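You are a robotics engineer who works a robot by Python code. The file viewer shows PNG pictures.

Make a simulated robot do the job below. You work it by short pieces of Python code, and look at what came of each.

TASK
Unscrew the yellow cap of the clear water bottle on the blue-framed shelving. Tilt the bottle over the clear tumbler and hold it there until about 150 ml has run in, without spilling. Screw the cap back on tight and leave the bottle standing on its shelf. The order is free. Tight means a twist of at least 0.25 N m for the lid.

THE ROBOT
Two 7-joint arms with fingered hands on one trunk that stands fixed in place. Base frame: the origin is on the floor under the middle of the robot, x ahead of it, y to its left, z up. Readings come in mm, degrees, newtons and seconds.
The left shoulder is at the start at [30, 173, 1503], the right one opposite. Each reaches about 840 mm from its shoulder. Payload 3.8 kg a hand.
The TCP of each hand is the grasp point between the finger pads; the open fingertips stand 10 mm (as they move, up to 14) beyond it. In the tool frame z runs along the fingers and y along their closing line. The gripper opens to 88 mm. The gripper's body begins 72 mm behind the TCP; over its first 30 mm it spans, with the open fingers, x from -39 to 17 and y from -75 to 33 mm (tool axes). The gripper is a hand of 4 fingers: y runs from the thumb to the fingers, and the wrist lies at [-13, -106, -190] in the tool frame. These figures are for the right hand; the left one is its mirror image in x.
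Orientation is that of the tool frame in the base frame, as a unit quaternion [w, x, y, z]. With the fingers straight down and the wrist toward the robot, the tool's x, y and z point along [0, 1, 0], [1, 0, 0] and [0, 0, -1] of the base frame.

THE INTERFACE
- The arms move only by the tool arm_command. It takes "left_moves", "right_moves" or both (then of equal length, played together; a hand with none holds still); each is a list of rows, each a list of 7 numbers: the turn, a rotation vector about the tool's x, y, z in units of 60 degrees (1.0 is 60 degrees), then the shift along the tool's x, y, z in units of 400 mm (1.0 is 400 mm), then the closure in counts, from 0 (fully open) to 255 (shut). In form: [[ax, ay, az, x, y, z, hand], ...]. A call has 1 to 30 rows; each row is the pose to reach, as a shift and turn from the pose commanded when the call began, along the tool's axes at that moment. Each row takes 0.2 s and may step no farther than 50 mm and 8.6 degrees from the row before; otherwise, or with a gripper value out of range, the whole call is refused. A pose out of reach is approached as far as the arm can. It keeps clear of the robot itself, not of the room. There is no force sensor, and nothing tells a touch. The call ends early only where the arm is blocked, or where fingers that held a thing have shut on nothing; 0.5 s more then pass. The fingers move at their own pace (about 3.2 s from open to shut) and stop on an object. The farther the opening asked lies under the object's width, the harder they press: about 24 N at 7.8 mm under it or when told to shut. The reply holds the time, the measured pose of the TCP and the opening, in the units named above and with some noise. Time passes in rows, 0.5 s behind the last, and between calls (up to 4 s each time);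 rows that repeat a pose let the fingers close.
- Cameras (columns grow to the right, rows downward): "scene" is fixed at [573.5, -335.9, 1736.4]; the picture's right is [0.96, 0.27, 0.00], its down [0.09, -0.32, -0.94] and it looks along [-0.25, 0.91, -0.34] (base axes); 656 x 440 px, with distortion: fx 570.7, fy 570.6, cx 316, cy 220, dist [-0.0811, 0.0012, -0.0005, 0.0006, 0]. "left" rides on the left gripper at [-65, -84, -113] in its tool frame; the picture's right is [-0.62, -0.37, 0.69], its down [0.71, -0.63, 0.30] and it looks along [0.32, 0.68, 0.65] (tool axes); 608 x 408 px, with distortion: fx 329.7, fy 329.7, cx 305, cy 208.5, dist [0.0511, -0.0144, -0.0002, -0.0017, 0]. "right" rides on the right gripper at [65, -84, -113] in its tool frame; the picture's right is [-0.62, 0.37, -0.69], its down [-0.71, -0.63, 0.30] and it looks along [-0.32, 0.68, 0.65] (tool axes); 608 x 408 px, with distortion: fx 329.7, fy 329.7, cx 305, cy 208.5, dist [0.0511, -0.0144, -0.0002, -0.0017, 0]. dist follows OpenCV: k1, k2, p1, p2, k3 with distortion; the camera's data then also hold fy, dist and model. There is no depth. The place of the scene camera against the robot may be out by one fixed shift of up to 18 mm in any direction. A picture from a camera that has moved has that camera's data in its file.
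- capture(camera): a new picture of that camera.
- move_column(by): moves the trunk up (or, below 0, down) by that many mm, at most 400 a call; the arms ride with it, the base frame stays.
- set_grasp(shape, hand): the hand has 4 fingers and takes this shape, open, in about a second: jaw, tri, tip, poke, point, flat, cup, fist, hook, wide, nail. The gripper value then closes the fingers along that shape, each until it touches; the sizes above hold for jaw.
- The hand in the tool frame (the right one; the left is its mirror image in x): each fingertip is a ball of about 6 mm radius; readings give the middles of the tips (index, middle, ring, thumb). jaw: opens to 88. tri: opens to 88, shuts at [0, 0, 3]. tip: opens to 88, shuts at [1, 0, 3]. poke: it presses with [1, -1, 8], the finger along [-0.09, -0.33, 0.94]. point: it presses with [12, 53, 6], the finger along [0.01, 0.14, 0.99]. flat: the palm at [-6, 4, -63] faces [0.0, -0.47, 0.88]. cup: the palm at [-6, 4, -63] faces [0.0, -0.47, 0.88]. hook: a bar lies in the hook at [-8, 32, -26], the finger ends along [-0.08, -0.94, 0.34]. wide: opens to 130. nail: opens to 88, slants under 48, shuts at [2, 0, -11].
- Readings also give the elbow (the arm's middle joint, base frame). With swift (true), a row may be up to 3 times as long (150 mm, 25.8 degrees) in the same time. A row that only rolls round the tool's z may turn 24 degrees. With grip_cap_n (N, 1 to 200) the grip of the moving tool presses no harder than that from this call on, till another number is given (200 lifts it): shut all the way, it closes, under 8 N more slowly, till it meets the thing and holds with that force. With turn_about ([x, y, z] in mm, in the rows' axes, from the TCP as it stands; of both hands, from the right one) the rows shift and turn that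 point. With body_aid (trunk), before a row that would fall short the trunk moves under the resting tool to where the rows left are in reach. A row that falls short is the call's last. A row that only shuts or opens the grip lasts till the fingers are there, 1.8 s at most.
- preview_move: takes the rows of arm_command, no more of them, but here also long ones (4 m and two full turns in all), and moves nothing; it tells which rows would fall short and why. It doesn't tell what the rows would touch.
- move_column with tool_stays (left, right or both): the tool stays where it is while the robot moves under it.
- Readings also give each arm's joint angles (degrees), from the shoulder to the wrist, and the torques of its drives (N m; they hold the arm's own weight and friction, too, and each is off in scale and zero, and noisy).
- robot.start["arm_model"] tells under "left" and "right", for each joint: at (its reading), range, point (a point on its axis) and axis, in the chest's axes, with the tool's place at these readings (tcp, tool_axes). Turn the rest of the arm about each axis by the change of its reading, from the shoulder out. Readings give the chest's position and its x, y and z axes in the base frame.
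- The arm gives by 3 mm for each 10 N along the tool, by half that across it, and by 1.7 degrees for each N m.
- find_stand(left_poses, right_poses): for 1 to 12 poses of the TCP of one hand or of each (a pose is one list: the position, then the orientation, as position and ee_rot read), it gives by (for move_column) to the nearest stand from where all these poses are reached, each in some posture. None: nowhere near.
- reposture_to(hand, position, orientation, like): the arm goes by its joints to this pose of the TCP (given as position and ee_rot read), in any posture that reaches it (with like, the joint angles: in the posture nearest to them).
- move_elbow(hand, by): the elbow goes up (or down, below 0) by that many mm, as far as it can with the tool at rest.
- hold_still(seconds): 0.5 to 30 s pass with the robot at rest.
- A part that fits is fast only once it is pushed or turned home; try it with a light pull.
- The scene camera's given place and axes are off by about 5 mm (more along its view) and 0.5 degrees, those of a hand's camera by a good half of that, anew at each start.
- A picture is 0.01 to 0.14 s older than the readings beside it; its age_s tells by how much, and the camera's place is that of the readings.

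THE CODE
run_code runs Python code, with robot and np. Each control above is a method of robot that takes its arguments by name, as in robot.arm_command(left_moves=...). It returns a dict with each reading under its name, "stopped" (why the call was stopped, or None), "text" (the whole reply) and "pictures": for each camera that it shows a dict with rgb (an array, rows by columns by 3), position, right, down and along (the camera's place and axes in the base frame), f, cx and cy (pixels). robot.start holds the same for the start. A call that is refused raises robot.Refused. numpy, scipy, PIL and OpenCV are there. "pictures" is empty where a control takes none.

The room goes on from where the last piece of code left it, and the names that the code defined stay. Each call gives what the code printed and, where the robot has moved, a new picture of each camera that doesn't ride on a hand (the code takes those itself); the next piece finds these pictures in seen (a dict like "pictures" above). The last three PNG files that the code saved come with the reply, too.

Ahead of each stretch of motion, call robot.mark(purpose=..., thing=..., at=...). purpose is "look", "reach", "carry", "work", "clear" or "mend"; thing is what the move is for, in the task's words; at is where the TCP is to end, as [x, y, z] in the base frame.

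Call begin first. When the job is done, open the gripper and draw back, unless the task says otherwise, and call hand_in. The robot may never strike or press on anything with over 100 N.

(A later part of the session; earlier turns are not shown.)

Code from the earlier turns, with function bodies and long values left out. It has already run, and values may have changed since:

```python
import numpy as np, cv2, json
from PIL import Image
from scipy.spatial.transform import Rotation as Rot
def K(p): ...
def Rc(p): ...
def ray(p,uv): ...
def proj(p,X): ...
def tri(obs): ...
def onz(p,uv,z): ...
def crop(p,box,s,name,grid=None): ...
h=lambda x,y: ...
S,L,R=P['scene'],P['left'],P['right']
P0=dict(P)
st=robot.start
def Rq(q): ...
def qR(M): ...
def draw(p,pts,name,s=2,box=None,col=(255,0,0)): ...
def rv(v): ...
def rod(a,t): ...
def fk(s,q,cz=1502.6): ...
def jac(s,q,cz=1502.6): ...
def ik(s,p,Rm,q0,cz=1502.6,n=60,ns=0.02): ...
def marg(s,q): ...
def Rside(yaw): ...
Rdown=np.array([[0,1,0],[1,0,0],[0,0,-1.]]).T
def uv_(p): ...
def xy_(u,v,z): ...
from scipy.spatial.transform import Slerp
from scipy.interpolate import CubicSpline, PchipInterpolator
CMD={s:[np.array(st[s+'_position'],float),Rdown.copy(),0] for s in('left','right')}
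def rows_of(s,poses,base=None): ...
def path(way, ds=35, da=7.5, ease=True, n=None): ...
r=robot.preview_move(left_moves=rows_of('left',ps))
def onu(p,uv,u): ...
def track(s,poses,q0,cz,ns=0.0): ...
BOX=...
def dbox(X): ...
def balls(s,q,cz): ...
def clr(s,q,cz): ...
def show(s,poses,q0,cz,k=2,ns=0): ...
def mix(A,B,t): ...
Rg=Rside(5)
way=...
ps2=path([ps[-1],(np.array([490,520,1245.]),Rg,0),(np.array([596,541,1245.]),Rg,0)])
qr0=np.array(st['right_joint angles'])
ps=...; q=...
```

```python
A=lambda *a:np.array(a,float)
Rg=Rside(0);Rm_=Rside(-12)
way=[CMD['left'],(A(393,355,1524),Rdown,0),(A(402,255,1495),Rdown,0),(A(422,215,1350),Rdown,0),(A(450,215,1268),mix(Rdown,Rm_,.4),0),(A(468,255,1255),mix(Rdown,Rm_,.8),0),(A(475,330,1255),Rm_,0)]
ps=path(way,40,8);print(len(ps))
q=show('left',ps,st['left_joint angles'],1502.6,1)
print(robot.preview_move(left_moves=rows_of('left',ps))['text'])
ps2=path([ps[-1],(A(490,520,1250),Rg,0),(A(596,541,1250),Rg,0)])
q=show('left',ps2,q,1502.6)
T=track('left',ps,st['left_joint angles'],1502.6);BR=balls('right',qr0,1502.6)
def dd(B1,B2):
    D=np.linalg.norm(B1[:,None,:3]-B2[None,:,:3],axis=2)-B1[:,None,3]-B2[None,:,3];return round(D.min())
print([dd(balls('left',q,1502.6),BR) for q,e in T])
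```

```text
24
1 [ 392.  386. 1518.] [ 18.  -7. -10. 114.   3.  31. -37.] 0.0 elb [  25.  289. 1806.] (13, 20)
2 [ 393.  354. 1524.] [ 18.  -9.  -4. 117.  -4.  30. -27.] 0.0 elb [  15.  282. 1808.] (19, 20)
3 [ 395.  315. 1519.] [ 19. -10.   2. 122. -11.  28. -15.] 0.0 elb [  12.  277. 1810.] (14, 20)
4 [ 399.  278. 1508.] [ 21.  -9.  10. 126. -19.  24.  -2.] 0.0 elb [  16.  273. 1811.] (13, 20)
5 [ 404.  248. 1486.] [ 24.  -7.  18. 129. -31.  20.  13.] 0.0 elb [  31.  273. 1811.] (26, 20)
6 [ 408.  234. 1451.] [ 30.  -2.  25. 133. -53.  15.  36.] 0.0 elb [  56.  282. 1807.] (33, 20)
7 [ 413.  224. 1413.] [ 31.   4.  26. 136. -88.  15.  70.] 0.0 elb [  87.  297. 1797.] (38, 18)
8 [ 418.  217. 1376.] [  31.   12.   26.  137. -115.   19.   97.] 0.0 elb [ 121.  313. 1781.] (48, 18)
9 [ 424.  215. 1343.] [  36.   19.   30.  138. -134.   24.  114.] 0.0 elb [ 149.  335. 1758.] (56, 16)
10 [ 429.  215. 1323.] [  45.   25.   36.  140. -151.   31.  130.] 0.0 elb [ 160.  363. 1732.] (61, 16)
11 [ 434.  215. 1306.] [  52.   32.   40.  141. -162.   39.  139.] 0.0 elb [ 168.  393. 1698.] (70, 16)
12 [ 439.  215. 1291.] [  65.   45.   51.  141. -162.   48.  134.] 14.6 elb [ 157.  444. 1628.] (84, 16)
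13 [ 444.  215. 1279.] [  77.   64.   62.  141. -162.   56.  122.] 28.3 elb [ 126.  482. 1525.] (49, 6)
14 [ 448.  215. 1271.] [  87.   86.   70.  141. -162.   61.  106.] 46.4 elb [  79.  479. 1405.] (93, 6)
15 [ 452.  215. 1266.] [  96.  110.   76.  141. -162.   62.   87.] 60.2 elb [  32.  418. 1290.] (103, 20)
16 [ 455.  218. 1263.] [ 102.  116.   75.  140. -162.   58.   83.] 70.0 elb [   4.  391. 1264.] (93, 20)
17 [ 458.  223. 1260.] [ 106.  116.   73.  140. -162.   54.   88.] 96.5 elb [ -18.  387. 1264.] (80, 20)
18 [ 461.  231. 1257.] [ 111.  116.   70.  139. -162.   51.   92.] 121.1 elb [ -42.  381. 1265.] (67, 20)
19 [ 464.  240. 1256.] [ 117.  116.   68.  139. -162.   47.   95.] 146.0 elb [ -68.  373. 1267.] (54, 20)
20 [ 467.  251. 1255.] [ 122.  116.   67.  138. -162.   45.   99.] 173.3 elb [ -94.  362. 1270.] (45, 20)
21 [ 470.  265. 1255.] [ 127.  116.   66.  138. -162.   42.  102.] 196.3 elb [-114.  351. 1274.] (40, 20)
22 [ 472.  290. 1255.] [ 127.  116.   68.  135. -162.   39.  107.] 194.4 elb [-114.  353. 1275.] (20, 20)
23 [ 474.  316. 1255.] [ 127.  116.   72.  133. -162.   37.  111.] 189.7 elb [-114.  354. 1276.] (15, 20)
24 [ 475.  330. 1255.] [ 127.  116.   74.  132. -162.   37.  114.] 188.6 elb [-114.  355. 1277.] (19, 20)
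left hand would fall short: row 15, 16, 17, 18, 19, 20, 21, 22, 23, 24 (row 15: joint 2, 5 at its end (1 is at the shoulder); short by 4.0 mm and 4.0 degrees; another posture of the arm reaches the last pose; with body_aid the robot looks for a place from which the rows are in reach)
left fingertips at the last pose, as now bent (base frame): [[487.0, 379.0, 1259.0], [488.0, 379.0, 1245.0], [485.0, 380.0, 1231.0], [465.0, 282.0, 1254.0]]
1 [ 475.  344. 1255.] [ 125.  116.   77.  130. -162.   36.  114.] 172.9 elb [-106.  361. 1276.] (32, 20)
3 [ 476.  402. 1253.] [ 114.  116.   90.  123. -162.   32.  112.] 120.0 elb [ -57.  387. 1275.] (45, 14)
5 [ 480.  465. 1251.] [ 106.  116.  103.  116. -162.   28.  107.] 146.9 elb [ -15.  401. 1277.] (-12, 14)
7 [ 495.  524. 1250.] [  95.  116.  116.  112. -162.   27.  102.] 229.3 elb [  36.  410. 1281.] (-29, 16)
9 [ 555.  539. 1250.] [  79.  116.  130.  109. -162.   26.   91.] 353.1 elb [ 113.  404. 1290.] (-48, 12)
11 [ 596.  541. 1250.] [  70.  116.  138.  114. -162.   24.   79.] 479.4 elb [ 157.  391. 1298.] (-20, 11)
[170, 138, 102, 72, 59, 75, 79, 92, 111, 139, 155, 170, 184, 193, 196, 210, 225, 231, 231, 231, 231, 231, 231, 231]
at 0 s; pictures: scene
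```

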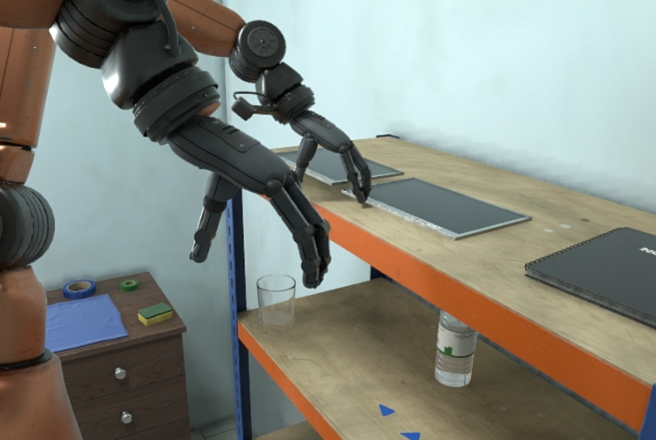

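```python
from scipy.optimize import least_squares
ql0=np.array(st['left_joint angles'])
def bez(C,t):
    from math import comb
    n=len(C)-1;return sum(comb(n,i)*(t**i*(1-t)**(n-i))[:,None]*C[i] for i in range(n+1))
pE,RE=A(470,330,1255),Rside(-10)
def cost(x):
    C=np.vstack([ql0,x.reshape(-1,7)]);t=np.linspace(0,1,26);Q=bez(C,t);r=[];ps=[]
    for ti,q in zip(t,Q):
        B=balls('left',q,1502.6);d=dbox(B[:,:3])-B[:,3]
        r+=list(np.maximum(0,min(45,8+ti*300)-d)*2)
        D=np.linalg.norm(B[:,None,:3]-BR[None,:,:3],axis=2)-B[:,None,3]-BR[None,:,3]
        r+=[max(0,60-D.min()),max(0,q[3]-140)*10,max(0,abs(q[5])-104)*10]
        ps.append(B[-2,:3]/2+B[-4,:3]/2)
    p,Rm,pt,_=fk('left',Q[-1])
    r+=list((p-pE)*5)+list(Rot.from_matrix(Rm@RE.T).as_rotvec()*2000)+[(pt[3][2]-1380)*.3]
    r+=list(np.diff(Q,axis=0).ravel()*1.5)+list(np.diff(ps,axis=0).ravel()*.4)
    return np.array(r)
qe=A(65,88,35,122,-40,-100,27)
x0=np.array([ql0+(qe-ql0)*t for t in np.linspace(0,1,6)[1:]]).ravel()
sol=least_squares(cost,x0,max_nfev=25)
C=np.vstack([ql0,sol.x.reshape(-1,7)]);Q=bez(C,np.linspace(0,1,40))
way=[CMD['left']]+[(*fk('left',q)[:2],0) for q in Q[1:]]
ps=path(way,40,8);print(len(ps))
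q=show('left',ps,ql0,1502.6,1)
print(robot.preview_move(left_moves=rows_of('left',ps))['text'])
```

```text
24
1 [ 388.  385. 1516.] [ 18.  -7. -11. 115.   5.  32. -42.] 0.0 elb [  23.  289. 1806.] (12, 19)
2 [ 380.  354. 1523.] [ 16. -11.  -8. 118.   4.  32. -43.] 0.0 elb [   5.  282. 1807.] (19, 19)
3 [ 368.  317. 1524.] [ 15. -14.  -4. 124.   0.  31. -41.] 0.0 elb [ -13.  275. 1808.] (27, 20)
4 [ 360.  283. 1507.] [ 15. -15.   1. 130.  -5.  28. -39.] 0.0 elb [ -18.  270. 1809.] (44, 20)
5 [ 363.  265. 1473.] [ 17. -12.   5. 134. -10.  20. -34.] 0.0 elb [   2.  272. 1810.] (54, 20)
6 [ 372.  259. 1435.] [ 21.  -6.   8. 137. -15.  11. -29.] 0.0 elb [  34.  281. 1809.] (52, 20)
7 [ 383.  257. 1398.] [ 24.   1.   7. 139. -12.   2. -30.] 0.3 elb [  70.  295. 1801.] (46, 18)
8 [ 395.  256. 1363.] [ 44.   9.  24. 140. -14.  -8. -27.] 0.0 elb [ 100.  324. 1781.] (49, 16)
9 [ 404.  258. 1338.] [ 50.  16.  27. 140. -17. -16. -22.] 0.0 elb [ 118.  351. 1759.] (44, 16)
10 [ 412.  260. 1321.] [ 55.  21.  29. 140. -20. -23. -18.] 0.0 elb [ 129.  376. 1737.] (46, 16)
11 [ 420.  263. 1309.] [ 59.  27.  31. 139. -22. -30. -14.] 0.0 elb [ 134.  398. 1713.] (51, 16)
12 [ 428.  267. 1300.] [ 63.  32.  32. 139. -25. -35. -11.] 0.0 elb [ 136.  418. 1688.] (58, 16)
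13 [ 435.  272. 1292.] [ 66.  37.  34. 138. -27. -40.  -7.] 0.0 elb [ 135.  435. 1663.] (65, 16)
14 [ 442.  277. 1286.] [ 69.  42.  35. 137. -29. -45.  -4.] 0.0 elb [ 133.  451. 1636.] (72, 9)
15 [ 448.  283. 1282.] [ 72.  47.  36. 135. -31. -50.  -1.] 0.0 elb [ 129.  464. 1608.] (65, 8)
16 [ 454.  289. 1277.] [ 74.  52.  37. 134. -33. -54.   2.] 0.0 elb [ 124.  474. 1580.] (58, 7)
17 [ 459.  295. 1273.] [ 76.  57.  38. 133. -35. -59.   5.] 0.0 elb [ 118.  482. 1551.] (51, 6)
18 [ 462.  301. 1269.] [ 78.  62.  38. 131. -37. -63.   8.] 0.0 elb [ 113.  486. 1521.] (51, 6)
19 [ 465.  307. 1265.] [ 80.  68.  39. 130. -39. -67.  10.] 0.0 elb [ 107.  488. 1492.] (55, 6)
20 [ 467.  313. 1262.] [ 81.  73.  40. 128. -40. -71.  13.] 0.0 elb [ 102.  487. 1463.] (62, 6)
21 [ 468.  319. 1259.] [ 82.  78.  41. 127. -42. -75.  16.] 0.0 elb [  98.  483. 1435.] (76, 6)
22 [ 469.  324. 1256.] [ 83.  83.  42. 125. -43. -78.  19.] 0.0 elb [  95.  477. 1408.] (82, 16)
23 [ 470.  328. 1255.] [ 83.  87.  43. 123. -44. -82.  21.] 0.0 elb [  93.  469. 1387.] (75, 16)
24 [ 470.  330. 1255.] [ 83.  89.  44. 123. -45. -83.  22.] 0.0 elb [  93.  465. 1376.] (72, 16)
every row is in reach
left fingertips at the last pose, as now bent (base frame): [[480.0, 379.0, 1259.0], [481.0, 380.0, 1245.0], [478.0, 380.0, 1231.0], [462.0, 282.0, 1254.0]]
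at 0 s; pictures: scene
```

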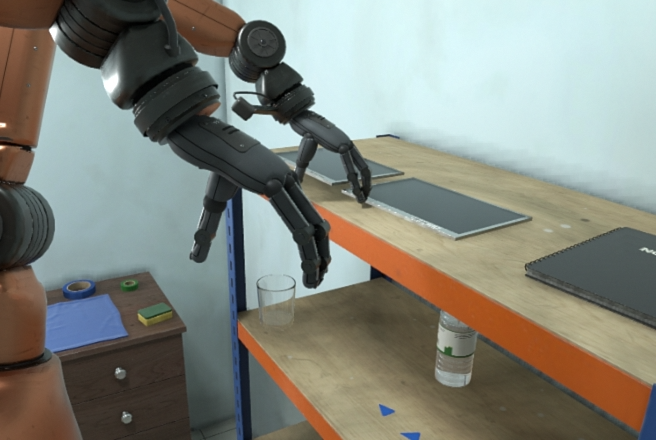

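```python
LAST={'r':st}
def brief(r,ss=('left','right')):
    print('stopped',r['stopped'],'clock',r.get('clock'),'chest',r.get('chest position'))
    for s in ss:
        if s+'_position' in r:
            e=np.degrees(Rot.from_matrix(Rq(r[s+'_ee_rot'])@CMD[s][1].T).as_rotvec())
            print(s,r[s+'_position'],'err',(np.array(r[s+'_position'])-CMD[s][0]).round(1),e.round(1),'w',r[s+'_width'],'q',r[s+'_joint angles'],'elb',r[s+'_elbow'],'tq',r[s+'_joint torques'])
def go(left=None,right=None,quiet=False,**kw):
    a={}
    if left:a['left_moves']=rows_of('left',left)
    if right:a['right_moves']=rows_of('right',right)
    r=robot.arm_command(**a,**kw);LAST['r']=r
    for s,ps in(('left',left),('right',right)):
        if ps:CMD[s]=[np.array(ps[-1][0],float),ps[-1][1].copy(),ps[-1][2]]
    if not quiet or r['stopped']: brief(r,[s for s,ps in(('left',left),('right',right)) if ps])
    ex=[k for k in r if k not in st]
    if r['stopped'] or ex:print(r['text'])
    return r
def cap(c,save=True,s=2):
    r=robot.capture(camera=c);p=r['pictures'][c]
    if save:Image.fromarray(p['rgb']).resize((p['rgb'].shape[1]*s,p['rgb'].shape[0]*s),Image.LANCZOS).save(c+'.png')
    return p
print(robot.preview_move(left_moves=rows_of('left',ps+[(A(480,430,1250),Rside(-5),0),(A(490,520,1250),Rg,0),(A(596,541,1250),Rg,0)]))['text'])
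for i,dz in enumerate([4,6,5,3]): ps[i]=(ps[i][0]+A(0,0,dz),ps[i][1],0)
robot.mark(purpose='reach',thing='clear water bottle',at=[596,541,1245])
r=go(left=ps)
L1=cap('left')
```

```text
every row is in reach
left fingertips at the last pose, as now bent (base frame): [[597.0, 591.0, 1254.0], [598.0, 592.0, 1240.0], [595.0, 592.0, 1226.0], [596.0, 492.0, 1249.0]]
stopped None clock 5.6 chest [0.6, -0.0, 1502.7]
left [468.8, 330.9, 1254.2] err [-1.2  0.9 -0.9] [-0.2 -0.2  0.1] w 87.6 q [90.5, 96.5, 50.2, 122.4, -48.9, -75.2, 14.9] elb [56.8, 451.2, 1339.7] tq [-1.51, -8.34, 4.3, 3.33, -0.89, -0.37, -0.1]
clock: 5.6
left_position: [468.8, 330.9, 1254.2]
left_ee_rot: [0.706, 0.06, 0.703, -0.062]
left_width: 87.6
left_shape: jaw
left_fingertips: [[-5.4, 49.3, 2.1], [8.8, 49.4, 2.7], [22.5, 50.1, 0.0], [0.1, -50.1, 0.2]]
left_joint angles: [90.5, 96.5, 50.2, 122.4, -48.9, -75.2, 14.9]
left_joint torques: [-1.51, -8.34, 4.3, 3.33, -0.89, -0.37, -0.1]
left_elbow: [56.8, 451.2, 1339.7]
right_position: [427.7, 42.5, 1561.8]
right_ee_rot: [0.0, 0.707, 0.707, 0.0]
right_width: 87.7
right_shape: jaw
right_fingertips: [[3.9, 48.9, 1.9], [-9.0, 49.9, 2.4], [-22.6, 49.5, 0.7], [0.4, -50.1, 0.7]]
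right_joint angles: [-48.1, 17.9, -5.5, 105.3, -49.4, 50.8, 66.7]
right_joint torques: [-2.34, -6.87, 1.52, -5.63, -0.34, -0.22, 0.03]
right_elbow: [119.8, -182.1, 1814.7]
left joints allow a turn about the tool's z of: [240.0, -110.0]
trunk travel left (down, up): [-510.0, 80.0]
chest position: [0.6, -0.0, 1502.7]
chest axes: [[1.0, 0.0, -0.0002], [0.0, 1.0, -0.0001], [0.0002, 0.0001, 1.0]]
at 6 s; pictures: scene, left.png
```

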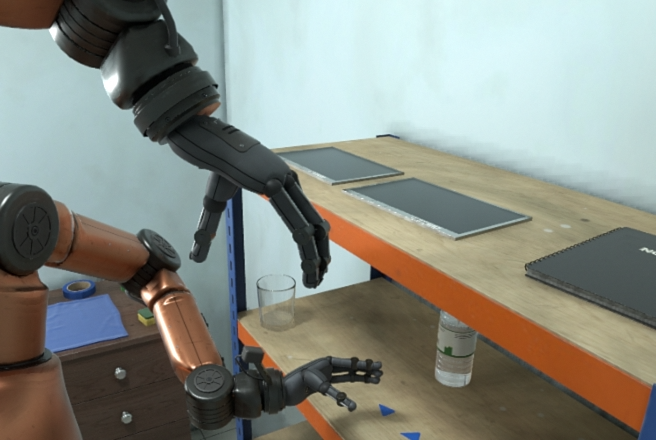

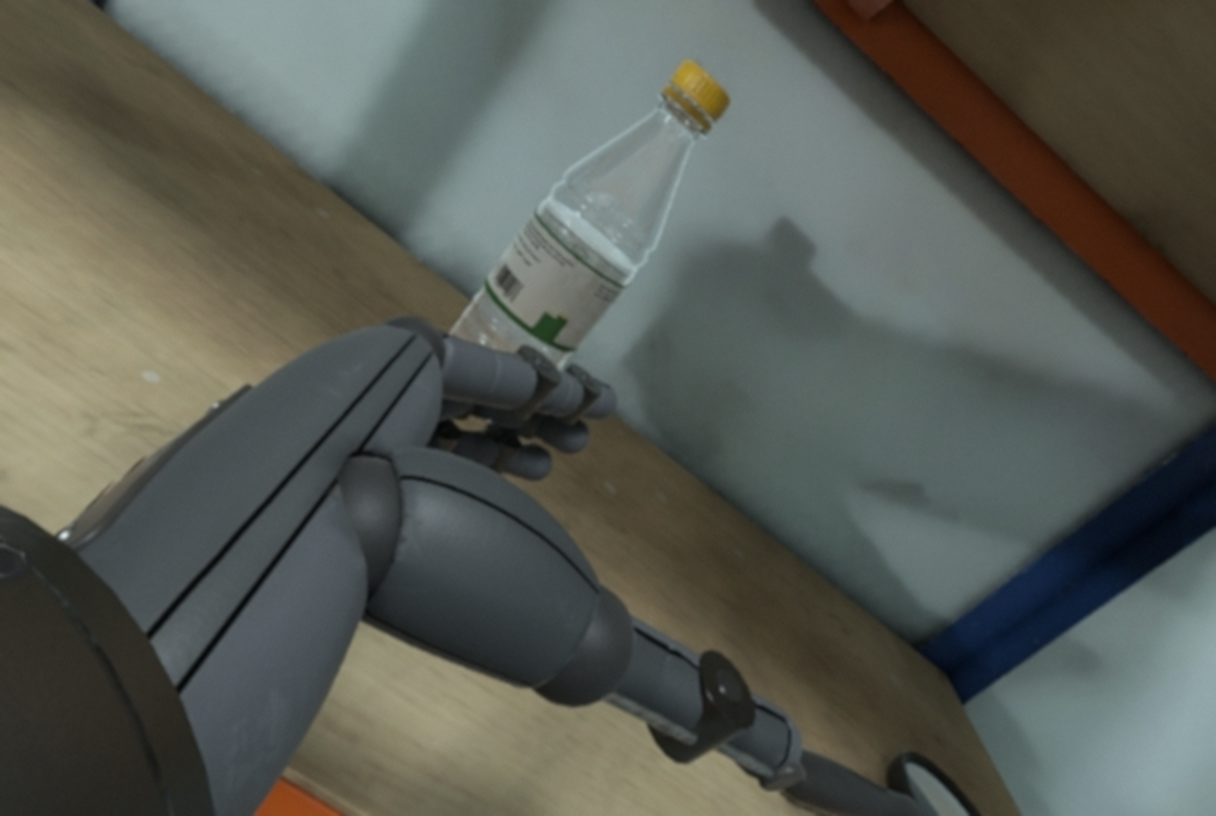

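```python
def avg(c,n=6):
    ps_=[robot.capture(camera=c)['pictures'][c] for _ in range(n)]
    p=dict(ps_[-1]);p['rgb']=np.mean([x['rgb'].astype(float) for x in ps_],0).round().astype(np.uint8)
    for k in('position','right','down','along'):p[k]=np.mean([x[k] for x in ps_],0)
    return p
def rect(p,o,ex,ey,xr,yr,s,name=None,gain=1,grid=10):
    xs=np.arange(xr[0],xr[1],1/s);ys=np.arange(yr[1],yr[0],-1/s);X,Y=np.meshgrid(xs,ys)
    W=o+X[...,None]*ex+Y[...,None]*ey
    c=(W.reshape(-1,3)-p['position'])@Rc(p);x=c[:,0]/c[:,2];y=c[:,1]/c[:,2];k1,k2,p1,p2,k3=p['dist'];r2=x*x+y*y;f=1+k1*r2+k2*r2*r2
    U=(x*f+2*p1*x*y+p2*(r2+2*x*x))*p['f']+p['cx'];V=(y*f+p1*(r2+2*y*y)+2*p2*x*y)*p['fy']+p['cy']
    bad=(c[:,2]<=0)|(r2>2.5);U[bad]=-99
    a=cv2.remap(p['rgb'],U.reshape(X.shape).astype('f4'),V.reshape(X.shape).astype('f4'),cv2.INTER_CUBIC)
    raw=a.copy()
    if gain=='auto':
        lo,hi=np.percentile(a[a.sum(2)>0],[1,99.5]);a=np.clip((a.astype(float)-lo)*255/(hi-lo),0,255).astype('u1')
    else:a=np.clip(a.astype(float)*gain,0,255).astype('u1')
    for x in range(int(np.ceil(xr[0]/grid))*grid,int(xr[1]),grid):
        Xp=int((x-xr[0])*s);cv2.line(a,(Xp,0),(Xp,8),(255,0,0),1);cv2.putText(a,str(x),(Xp-10,20),0,.4,(255,0,0),1)
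        for y in range(int(np.ceil(yr[0]/grid))*grid,int(yr[1]),grid):cv2.circle(a,(Xp,int((yr[1]-y)*s)),1,(255,0,0),-1)
    for y in range(int(np.ceil(yr[0]/grid))*grid,int(yr[1]),grid):
        Yp=int((yr[1]-y)*s);cv2.line(a,(0,Yp),(8,Yp),(255,0,0),1);cv2.putText(a,str(y),(10,Yp+4),0,.4,(255,0,0),1)
    if name:Image.fromarray(a).save(name)
    return a,raw
def vview(p,c,xr,yr,s,name=None,up=A(0,0,1),**k):
    c=np.array(c,float);d=c-p['position'];ex=np.cross(d,up);ex/=np.linalg.norm(ex)
    a,raw=rect(p,c,ex,up,xr,yr,s,name,**k);return a,raw,ex
L1=avg('left');S1=avg('scene')
print(robot.capture(camera='left')['text'][:400])
_,_,ex=vview(L1,(584,541,0),(-70,70),(1140,1380),4,'a.png',gain=1.5);print(ex)
_,_,ex=vview(S1,(584,541,0),(-70,70),(1110,1320),4,'b.png',gain=1.2);print(ex)
r=LAST['r'];pts=[np.array(r['left_position'])+Rq(r['left_ee_rot'])@np.array(t) for t in r['left_fingertips']]
draw(S1,pts,'c.png',8,(280,340,430,440))
```

```text
taken
[ 0.75 -0.66  0.  ]
[ 1.   -0.01  0.  ]
at 6 s; pictures: a.png, b.png, c.png
```

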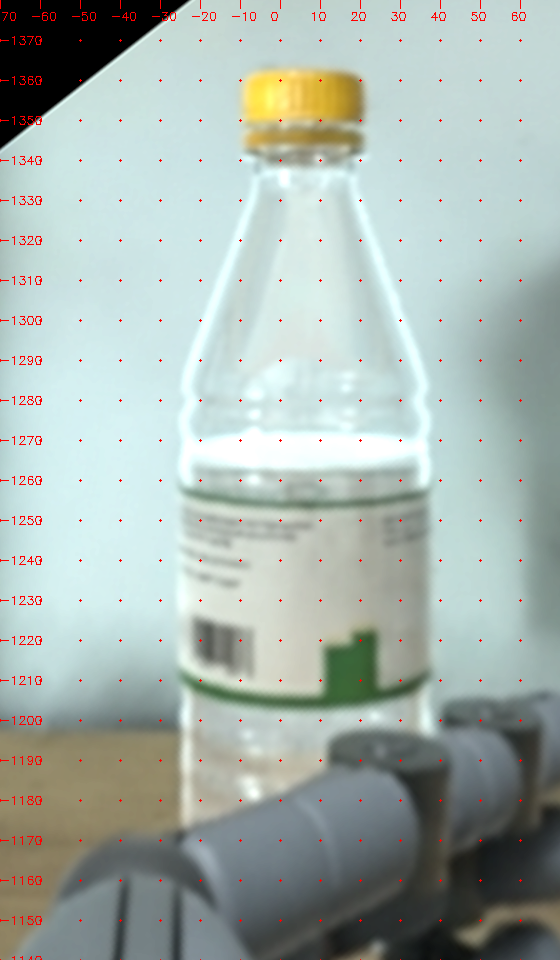

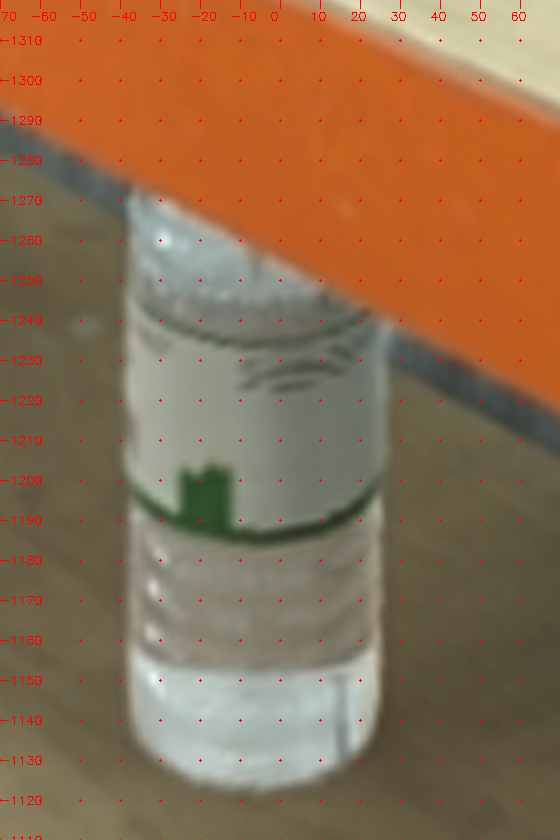

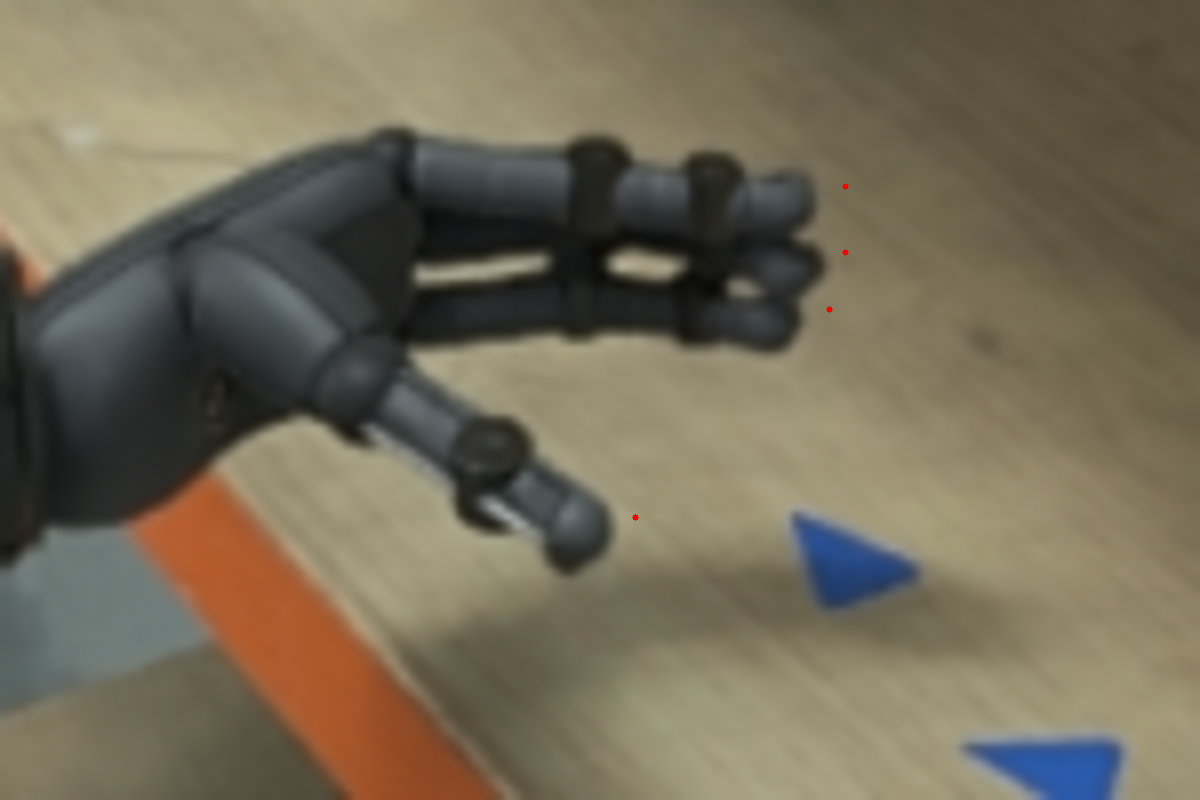

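```python
Sx=dict(S);Sx['position']=S['position']+S['right']*5.5-S['down']*2.5
rect(Sx,np.array(st['right_position']),A(1,0,0),A(0,0,1),(-90,80),(-20,130),5,'a.png',gain=1.6)
ps=path([CMD['left'],(A(484,470,1251),Rside(-3),0),(A(525,537,1250),Rg,0)],38,7)
show('left',ps,LAST['r']['left_joint angles'],1502.6)
st["left joints allow a turn about the tool's z of"]=0;st["right joints allow a turn about the tool's z of"]=0
r=go(left=ps)
L2=avg('left');cap('left')
_,_,ex=vview(L2,(588,537,0),(-70,70),(1140,1380),4,'b.png',gain=1.3);print(ex)
```

```text
1 [ 470.  345. 1255.] [ 91.  95.  51. 122. -48. -74.  16.] 0.0 elb [  52.  455. 1344.] (70, 16)
3 [ 474.  407. 1253.] [ 93.  92.  54. 116. -46. -69.  21.] 0.0 elb [  40.  465. 1361.] (66, 13)
5 [ 485.  473. 1251.] [ 94.  90.  57. 108. -44. -64.  26.] 0.0 elb [  40.  471. 1374.] (48, 13)
7 [ 515.  525. 1250.] [ 89.  90.  60.  96. -42. -58.  30.] 0.0 elb [  65.  471. 1378.] (47, 13)
8 [ 525.  537. 1250.] [ 88.  90.  61.  93. -42. -57.  31.] 0.0 elb [  74.  470. 1378.] (45, 12)
stopped None clock 7.7 chest [0.3, -0.0, 1503.0]
left [522.9, 537.5, 1248.9] err [-2.1  0.5 -1.1] [-0.2 -0.2  0. ] w 87.6 q [87.7, 89.5, 60.3, 92.4, -41.9, -56.8, 32.0] elb [76.0, 471.2, 1378.3] tq [-2.19, -11.88, 5.14, 1.87, -0.52, -0.57, -0.09]
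[ 0.43 -0.9   0.  ]
at 8 s; pictures: scene, a.png, left.png, b.png
```

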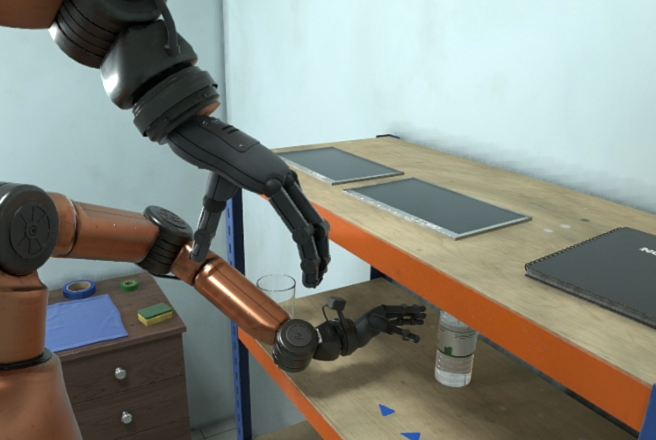

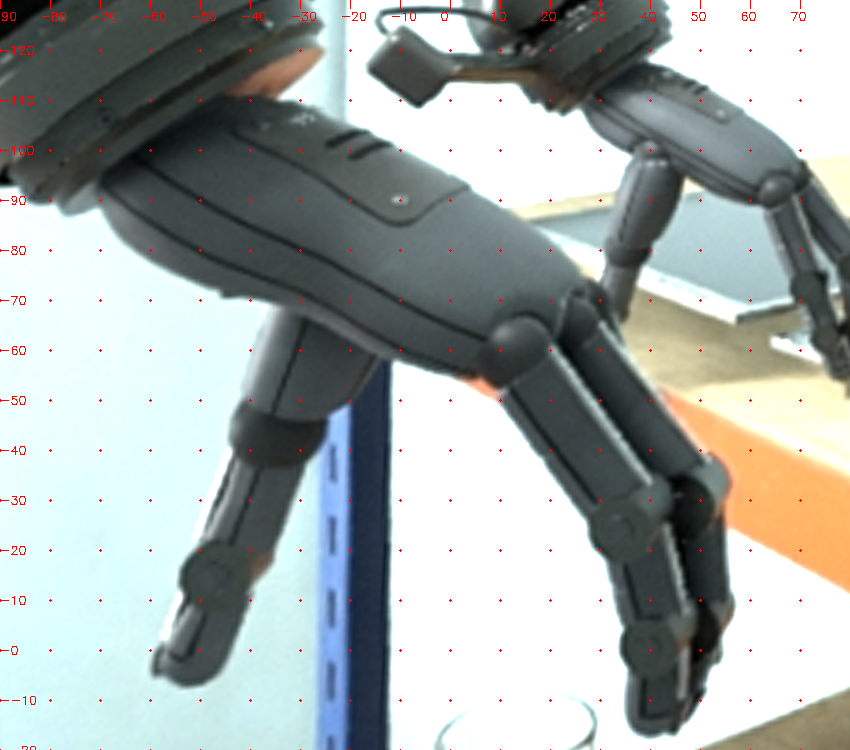

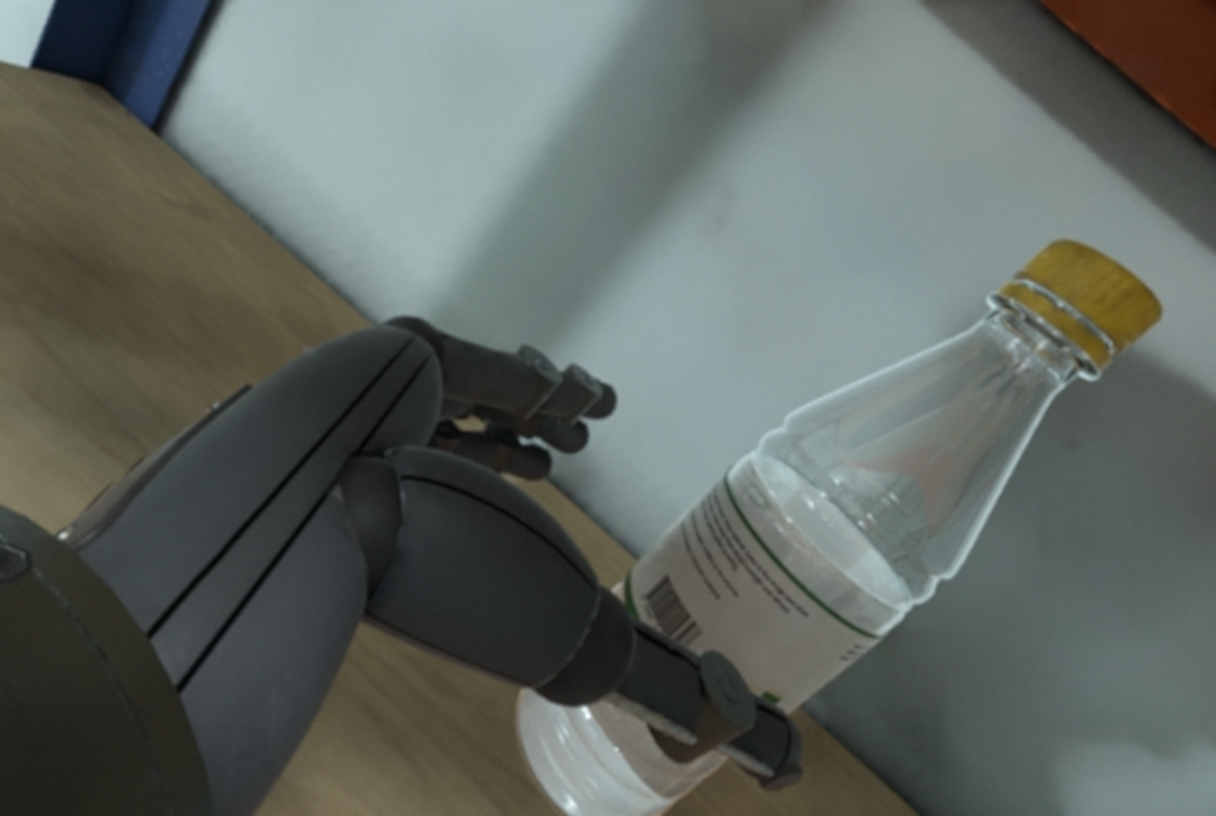

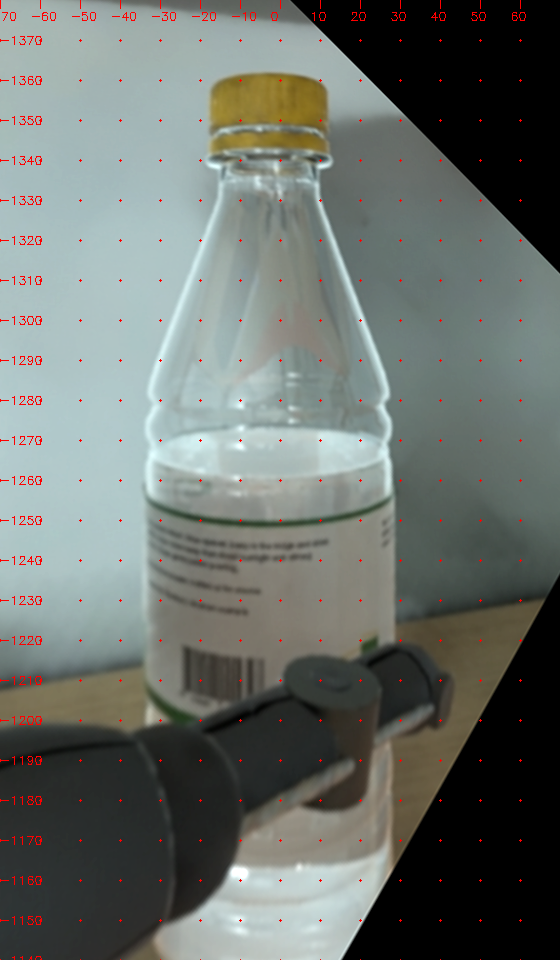

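```python
MOUNT={}
def nominal(s):
    p=P0[s];T=Rq(st[s+'_ee_rot']);m=1 if s=='right' else -1
    Rm=np.array([[-0.6201,0.3681*m,-0.6928*m],[-0.7141*m,-0.6306,0.304],[-0.325*m,0.6832,0.6539]]).T
    return A(65*m,-84.3,-113),Rot.from_matrix(Rm).as_matrix()
for s in('left','right'):
    T=Rq(st[s+'_ee_rot']);print(T.T@(P0[s]['position']-st[s+'_position']));MOUNT[s]=nominal(s)
def toolcam(p,s):
    q=dict(p);t,Rm=MOUNT[s];q.update(position=t,right=Rm[:,0],down=Rm[:,1],along=Rm[:,2]);return q
def ballring(p,c,r,n=40):
    d=c-p['position'];d/=np.linalg.norm(d);a=np.cross(d,[0.1,0.2,1]);a/=np.linalg.norm(a);b=np.cross(d,a)
    return [c+r*(a*np.cos(t)+b*np.sin(t)) for t in np.linspace(0,2*np.pi,n,endpoint=False)]
R1=avg('right')
for s,p,box,nm in(('left',L1,(230,160,430,408),'a.png'),('right',R1,(190,160,390,408),'b.png')):
    q=toolcam(p,s);q['rgb']=np.clip(q['rgb']*1.5,0,255).astype('u1');pts=sum([ballring(q,A(*t),6) for t in st[s+'_fingertips']],[])
    draw(q,pts,nm,5,box);print(proj(q,st[s+'_fingertips']))
```

```text
[ -65.7  -84.7 -111.7]
[  65.1  -84.9 -113.6]
[[293.65 196.61]
 [279.4  214.64]
 [261.71 229.04]
 [376.59 375.64]]
[[317.97 198.86]
 [331.45 214.18]
 [347.11 230.14]
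 [231.22 375.07]]
at 8 s; pictures: a.png, b.png
```

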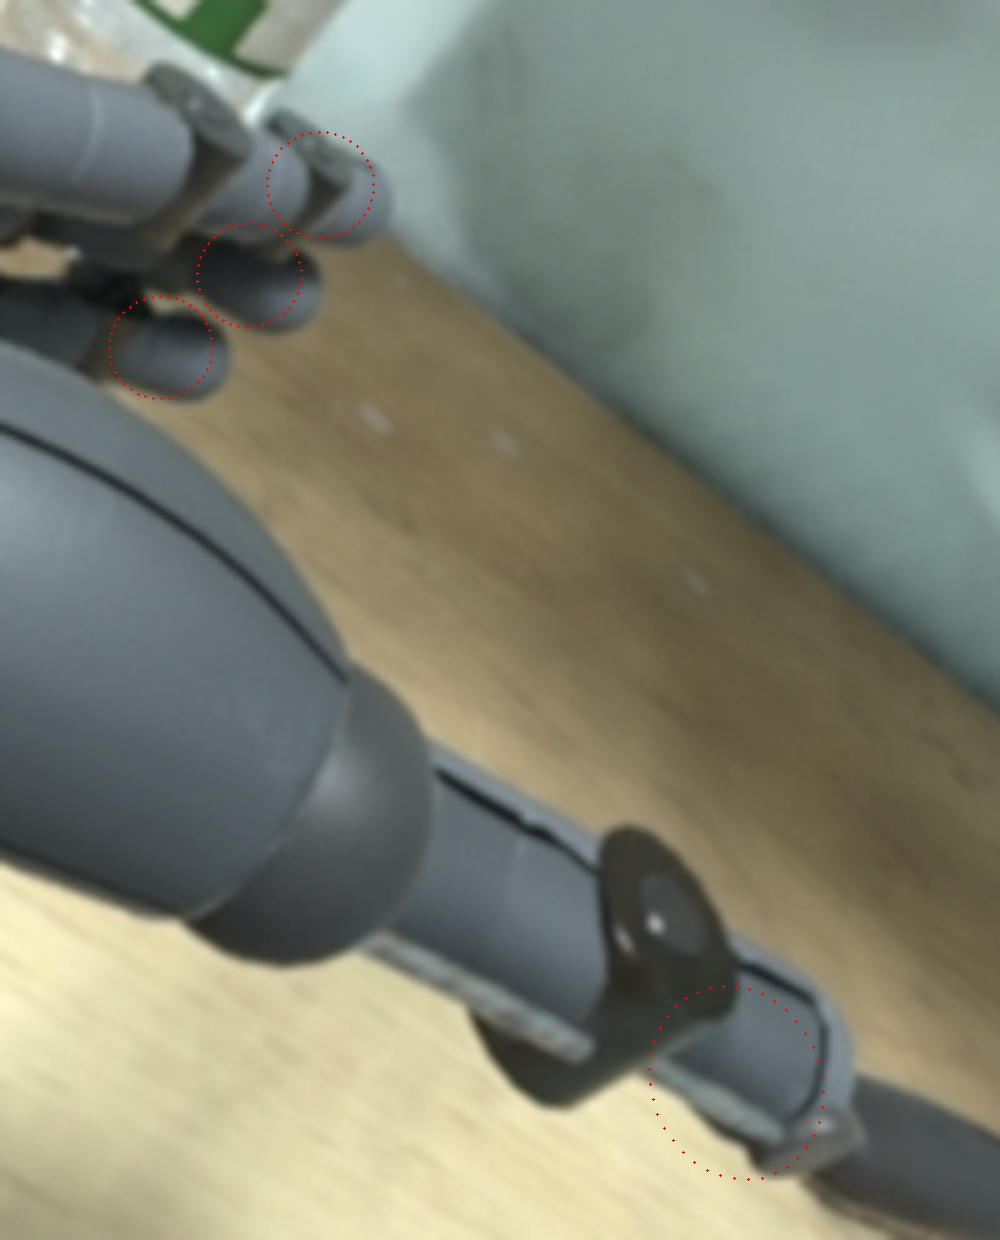

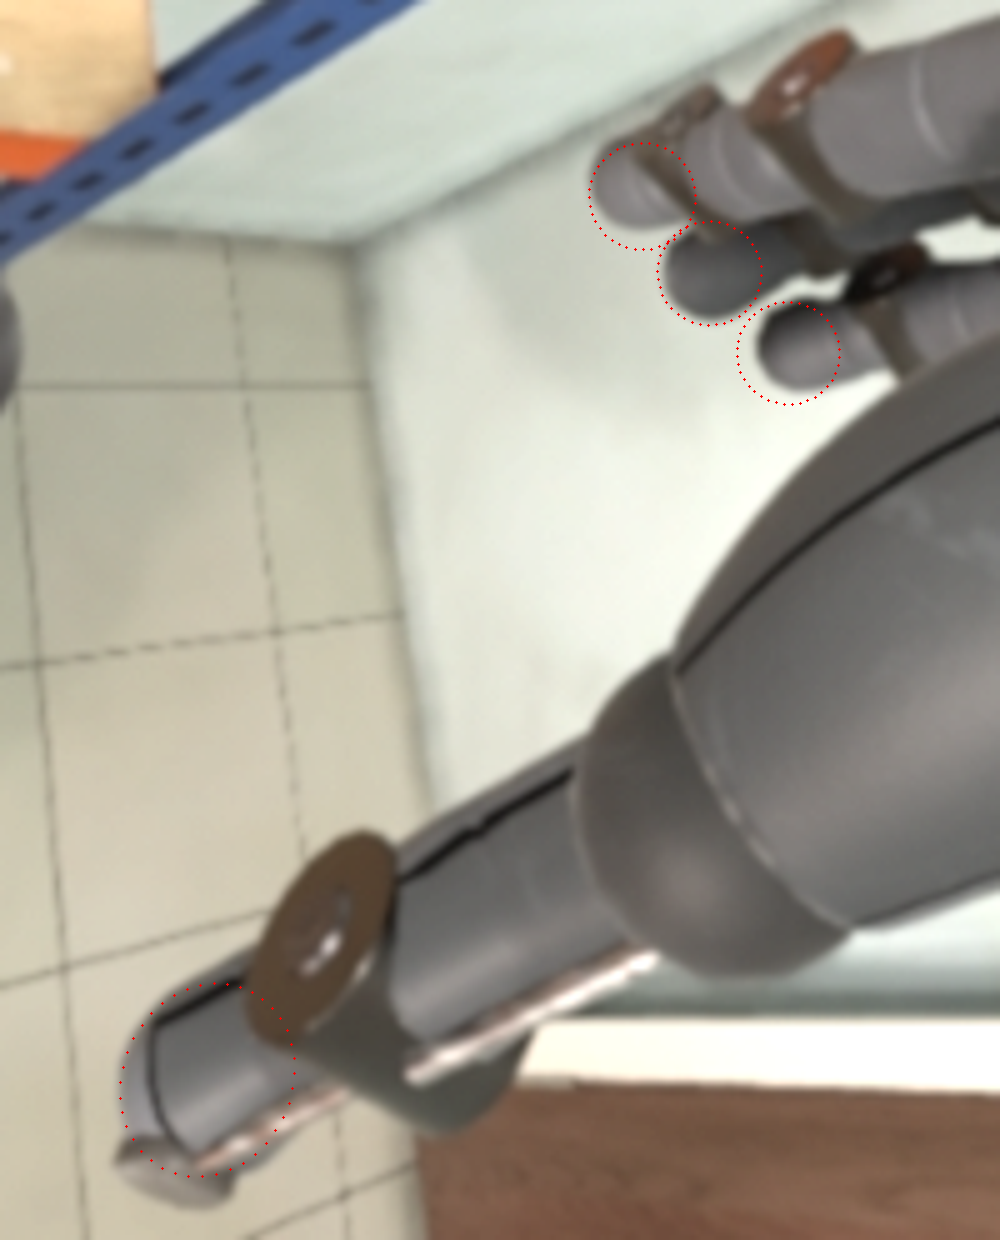

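```python
print('L1',[onz(L1,h(*u),1146).round() for u in [(151,376),(322,212),(610,487),(661,497),(738,552)]])
print('S',[onz(Sx,h(*u),1146).round() for u in [(583,714),(865,652),(1004,817),(1083,831),(825,636)]])
print('L0',[onz(L,h(*u),1146).round() for u in [(901,702),(855,294),(1052,311),(978,59),(1038,35)]])
print('R0',[onz(R,h(*u),1146).round() for u in [(114,150),(317,76),(378,303),(381,344),(37,311)]])
crop(S,(360,390,440,440),12,'a.png',5);crop(L,(430,205,490,295),10,'b.png',5)
crop(S,(400,170,600,280),6,'c.png',10)
```

```text
L1 [array([ 425.,  496., 1146.]), array([ 547.,  721., 1146.]), array([ 683.,  480., 1146.]), array([ 743.,  480., 1146.]), array([ 802.,  432., 1146.])]
S [array([ 290.,  528., 1146.]), array([ 533.,  713., 1146.]), array([ 666.,  474., 1146.]), array([ 728.,  470., 1146.]), array([ 490.,  735., 1146.])]
L0 [array([ 420.,  494., 1146.]), array([ 679.,  315., 1146.]), array([ 550.,  247., 1146.]), array([ 756.,  120., 1146.]), array([ 726.,   92., 1146.])]
R0 [array([ 680.,  315., 1146.]), array([ 899.,  309., 1146.]), array([ 759.,  116., 1146.]), array([ 728.,   87., 1146.]), array([ 553.,  244., 1146.])]
at 8 s; pictures: a.png, b.png, c.png
```

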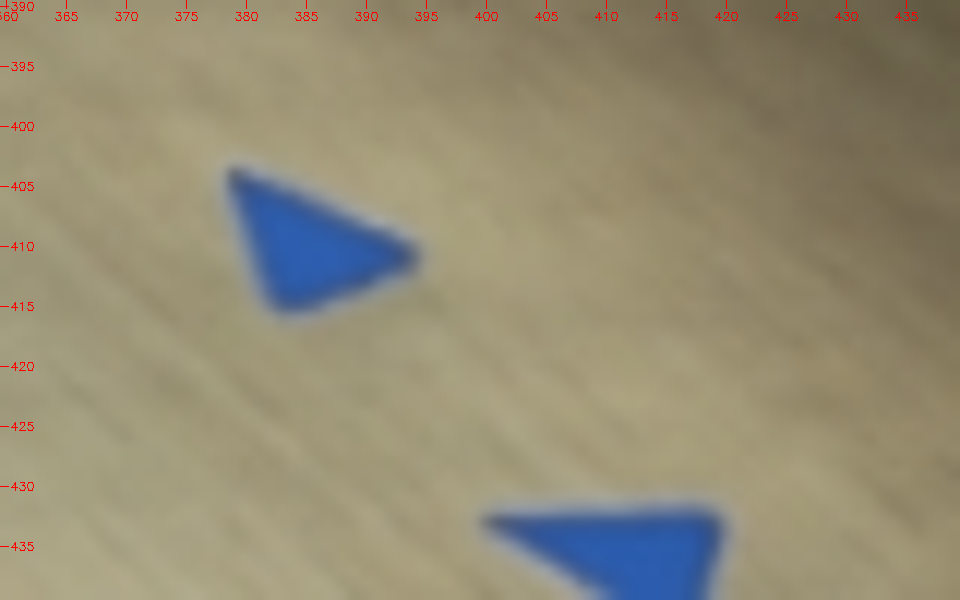

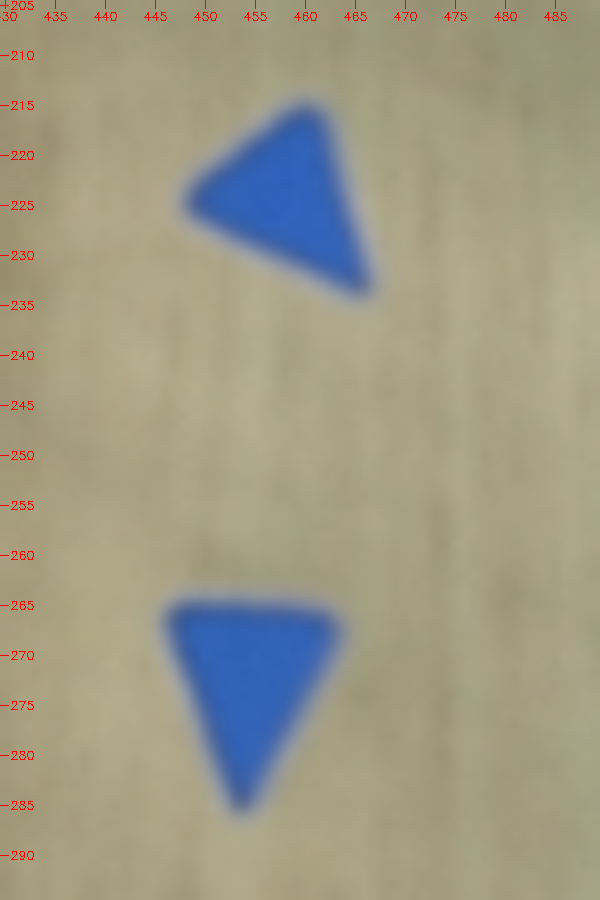

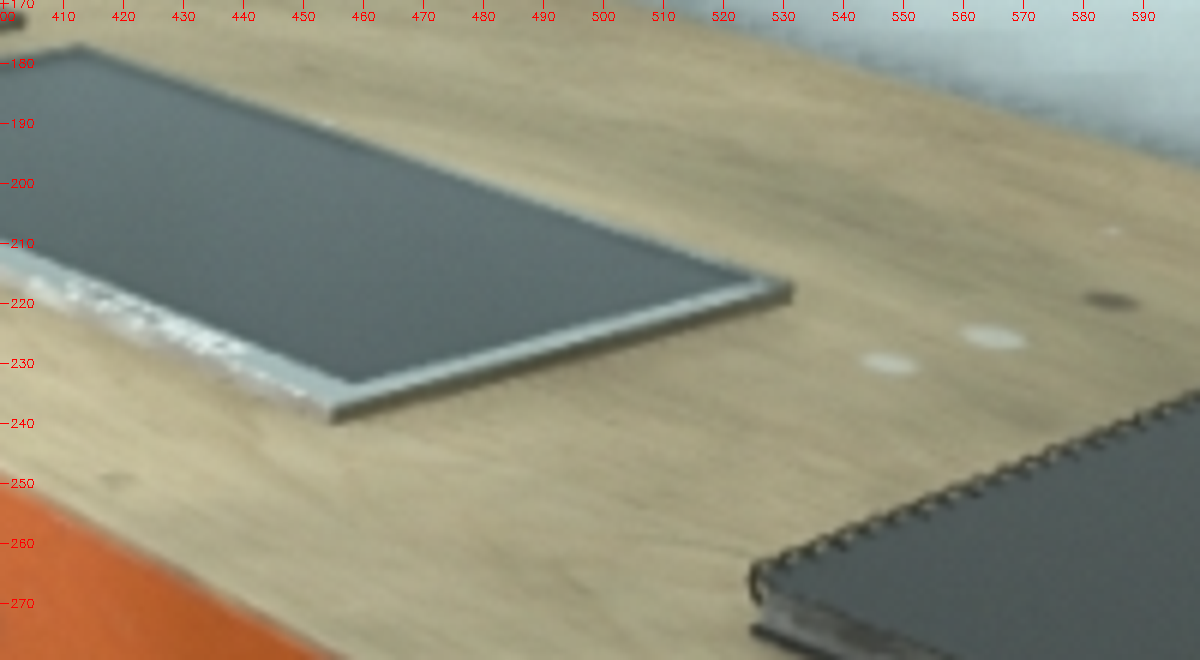

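```python
CAL={'scene':np.zeros(6),'left':np.zeros(6),'right':np.zeros(6)}
def fix(p,d):
    if isinstance(d,str):d=CAL[d]
    q=dict(p);M=Rot.from_matrix(Rc(p)).as_matrix();M2=M@rv(d[3:]);q.update(position=p['position']+M@d[:3],right=M2[:,0],down=M2[:,1],along=M2[:,2]);return q
IM={'S':(S,'scene'),'L0':(L,'left'),'L1':(L1,'left'),'L2':(L2,'left'),'R0':(R1,'right'),'LT':(toolcam(L,'left'),'left'),'RT':(toolcam(R,'right'),'right')}
TL=A([-4.8,49.2,2.1],[8.9,49.7,2.7],[22.6,49.8,.3],[0,-50.1,.6]);TR=TL*[-1,1,1]
KN=[('LT',TL[i],u,1.2) for i,u in enumerate([(298.9,199.5),(285.3,217.5),(266.7,231.1),(384.5,370.3)])]+[('RT',TR[i],u,1.2) for i,u in enumerate([(316.7,196.5),(331.3,214.1),(350.1,228.5),(231.2,375.1)])]
p1=A(468.8,330.9,1254.2);R1_=Rq([0.706,0.06,0.703,-0.062])
KN+=[('S',p1+R1_@TL[i],u,.8) for i,u in enumerate([(378.2,364.5),(379,373),(376.4,380),(351.8,405.8)])]
KN+=[('S',A(427.8,42.5,1561.7)+Rdown@TR[3],(199.1,254.9),1),('S',A(427.8,42.5,1561.7)+Rdown@TR[2],(311.1,279.9),1),('S',A(391.9,401.9,1511.1)+Rdown@TL[0],(361.5,198.1),1)]
FE=[(1,[('L1',h(151,376)),('L0',h(901,702)),('S',(289.3,356.3))]),(1,[('L1',h(322,212)),('S',(432,326))]),(1,[('L1',h(610,487)),('S',h(1004,817))]),(1,[('L1',h(661,497)),('S',h(1083,831))]),
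(1,[('L0',h(855,294)),('R0',h(114,150))]),(1,[('L0',h(1052,311)),('R0',h(37,311))]),(1,[('L0',h(978,59)),('R0',h(378,303))]),(1,[('L0',h(1038,35)),('R0',h(381,344))]),
(0,[('L0',(453.7,286)),('S',(378.5,403.5))]),(0,[('L0',(446,265)),('S',(394.7,411))]),(0,[('L0',(464,266)),('S',(382.7,416))]),(0,[('L0',(467,234.3)),('S',(399.5,432.8))]),(0,[('L0',(447.7,224.6)),('S',(420,432))]),
(2,[('S',(547.7,230)),('L0',h(476,98))]),(2,[('S',(565,225.5)),('L0',h(443,122))]),(2,[('S',(584.5,219.5)),('L0',h(404,152))]),(0,[('S',(455,237.5)),('L0',h(638,20))])]
def bundle():
    names=[k for k in IM if k not in('S','LT','RT')];n0=20+6*len(names)
    def res(x):
        c={'scene':x[:6],'left':x[6:12],'right':x[12:18]}
        cam={k:fix(p,c[t]+(x[20+6*names.index(k):26+6*names.index(k)] if k in names else 0)) for k,(p,t) in IM.items()}
        r=[x[:3]/10,x[3:6]/.4,x[6:9]/2.5,x[9:12]/.25,x[12:15]/2.5,x[15:18]/.25,(x[20:n0].reshape(-1,6)/[.6,.6,.6,.1,.1,.1]).ravel()]
        for k,X,u,sg in KN:r.append((proj(cam[k],X)[0]-u)/sg)
        for i,(pl,ob) in enumerate(FE):
            X=x[n0+3*i:n0+3*i+3]
            for k,u in ob:r.append((proj(cam[k],X)[0]-u)/.6)
            if pl:r.append([(X[2]-x[17+pl])/.3])
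        return np.concatenate(r)
    x0=np.r_[np.zeros(18),1146,1490,np.zeros(n0-20),np.ravel([tri([(IM[k][0],u) for k,u in ob])[0] for _,ob in FE])]
    s=least_squares(res,x0,loss='soft_l1');x=s.x
    CAL.update(scene=x[:6],left=x[6:12],right=x[12:18]);print(CAL,x[18:20],'rms',np.sqrt(np.mean(s.fun**2)),abs(s.fun).max());return x
x=bundle()
a1=vview(fix(L1,'left'),(590,540,0),(-45,45),(1120,1375),4,gain=1.3);a2=vview(fix(L2,'left'),(590,540,0),(-45,45),(1120,1375),4,gain=1.3);a3=vview(fix(S1,'scene'),(590,540,0),(-45,45),(1120,1375),4)
print(a1[2],a2[2],a3[2]);Image.fromarray(np.hstack([a1[0],a2[0],a3[0]])).save('a.png')
```

```text
{'scene': array([ 5.08, -2.46, -4.26,  0.03,  0.17, -0.61]), 'left': array([-3.91, -1.52, -5.97, -0.1 ,  0.2 ,  0.02]), 'right': array([ 0.36,  0.56,  0.64,  0.03, -0.16, -0.  ])} [1148.24 1496.72] rms 8.79281438601674 102.77835784241225
[ 0.73 -0.68  0.  ] [ 0.43 -0.9   0.  ] [ 1.   -0.01  0.  ]
at 8 s; pictures: a.png
```

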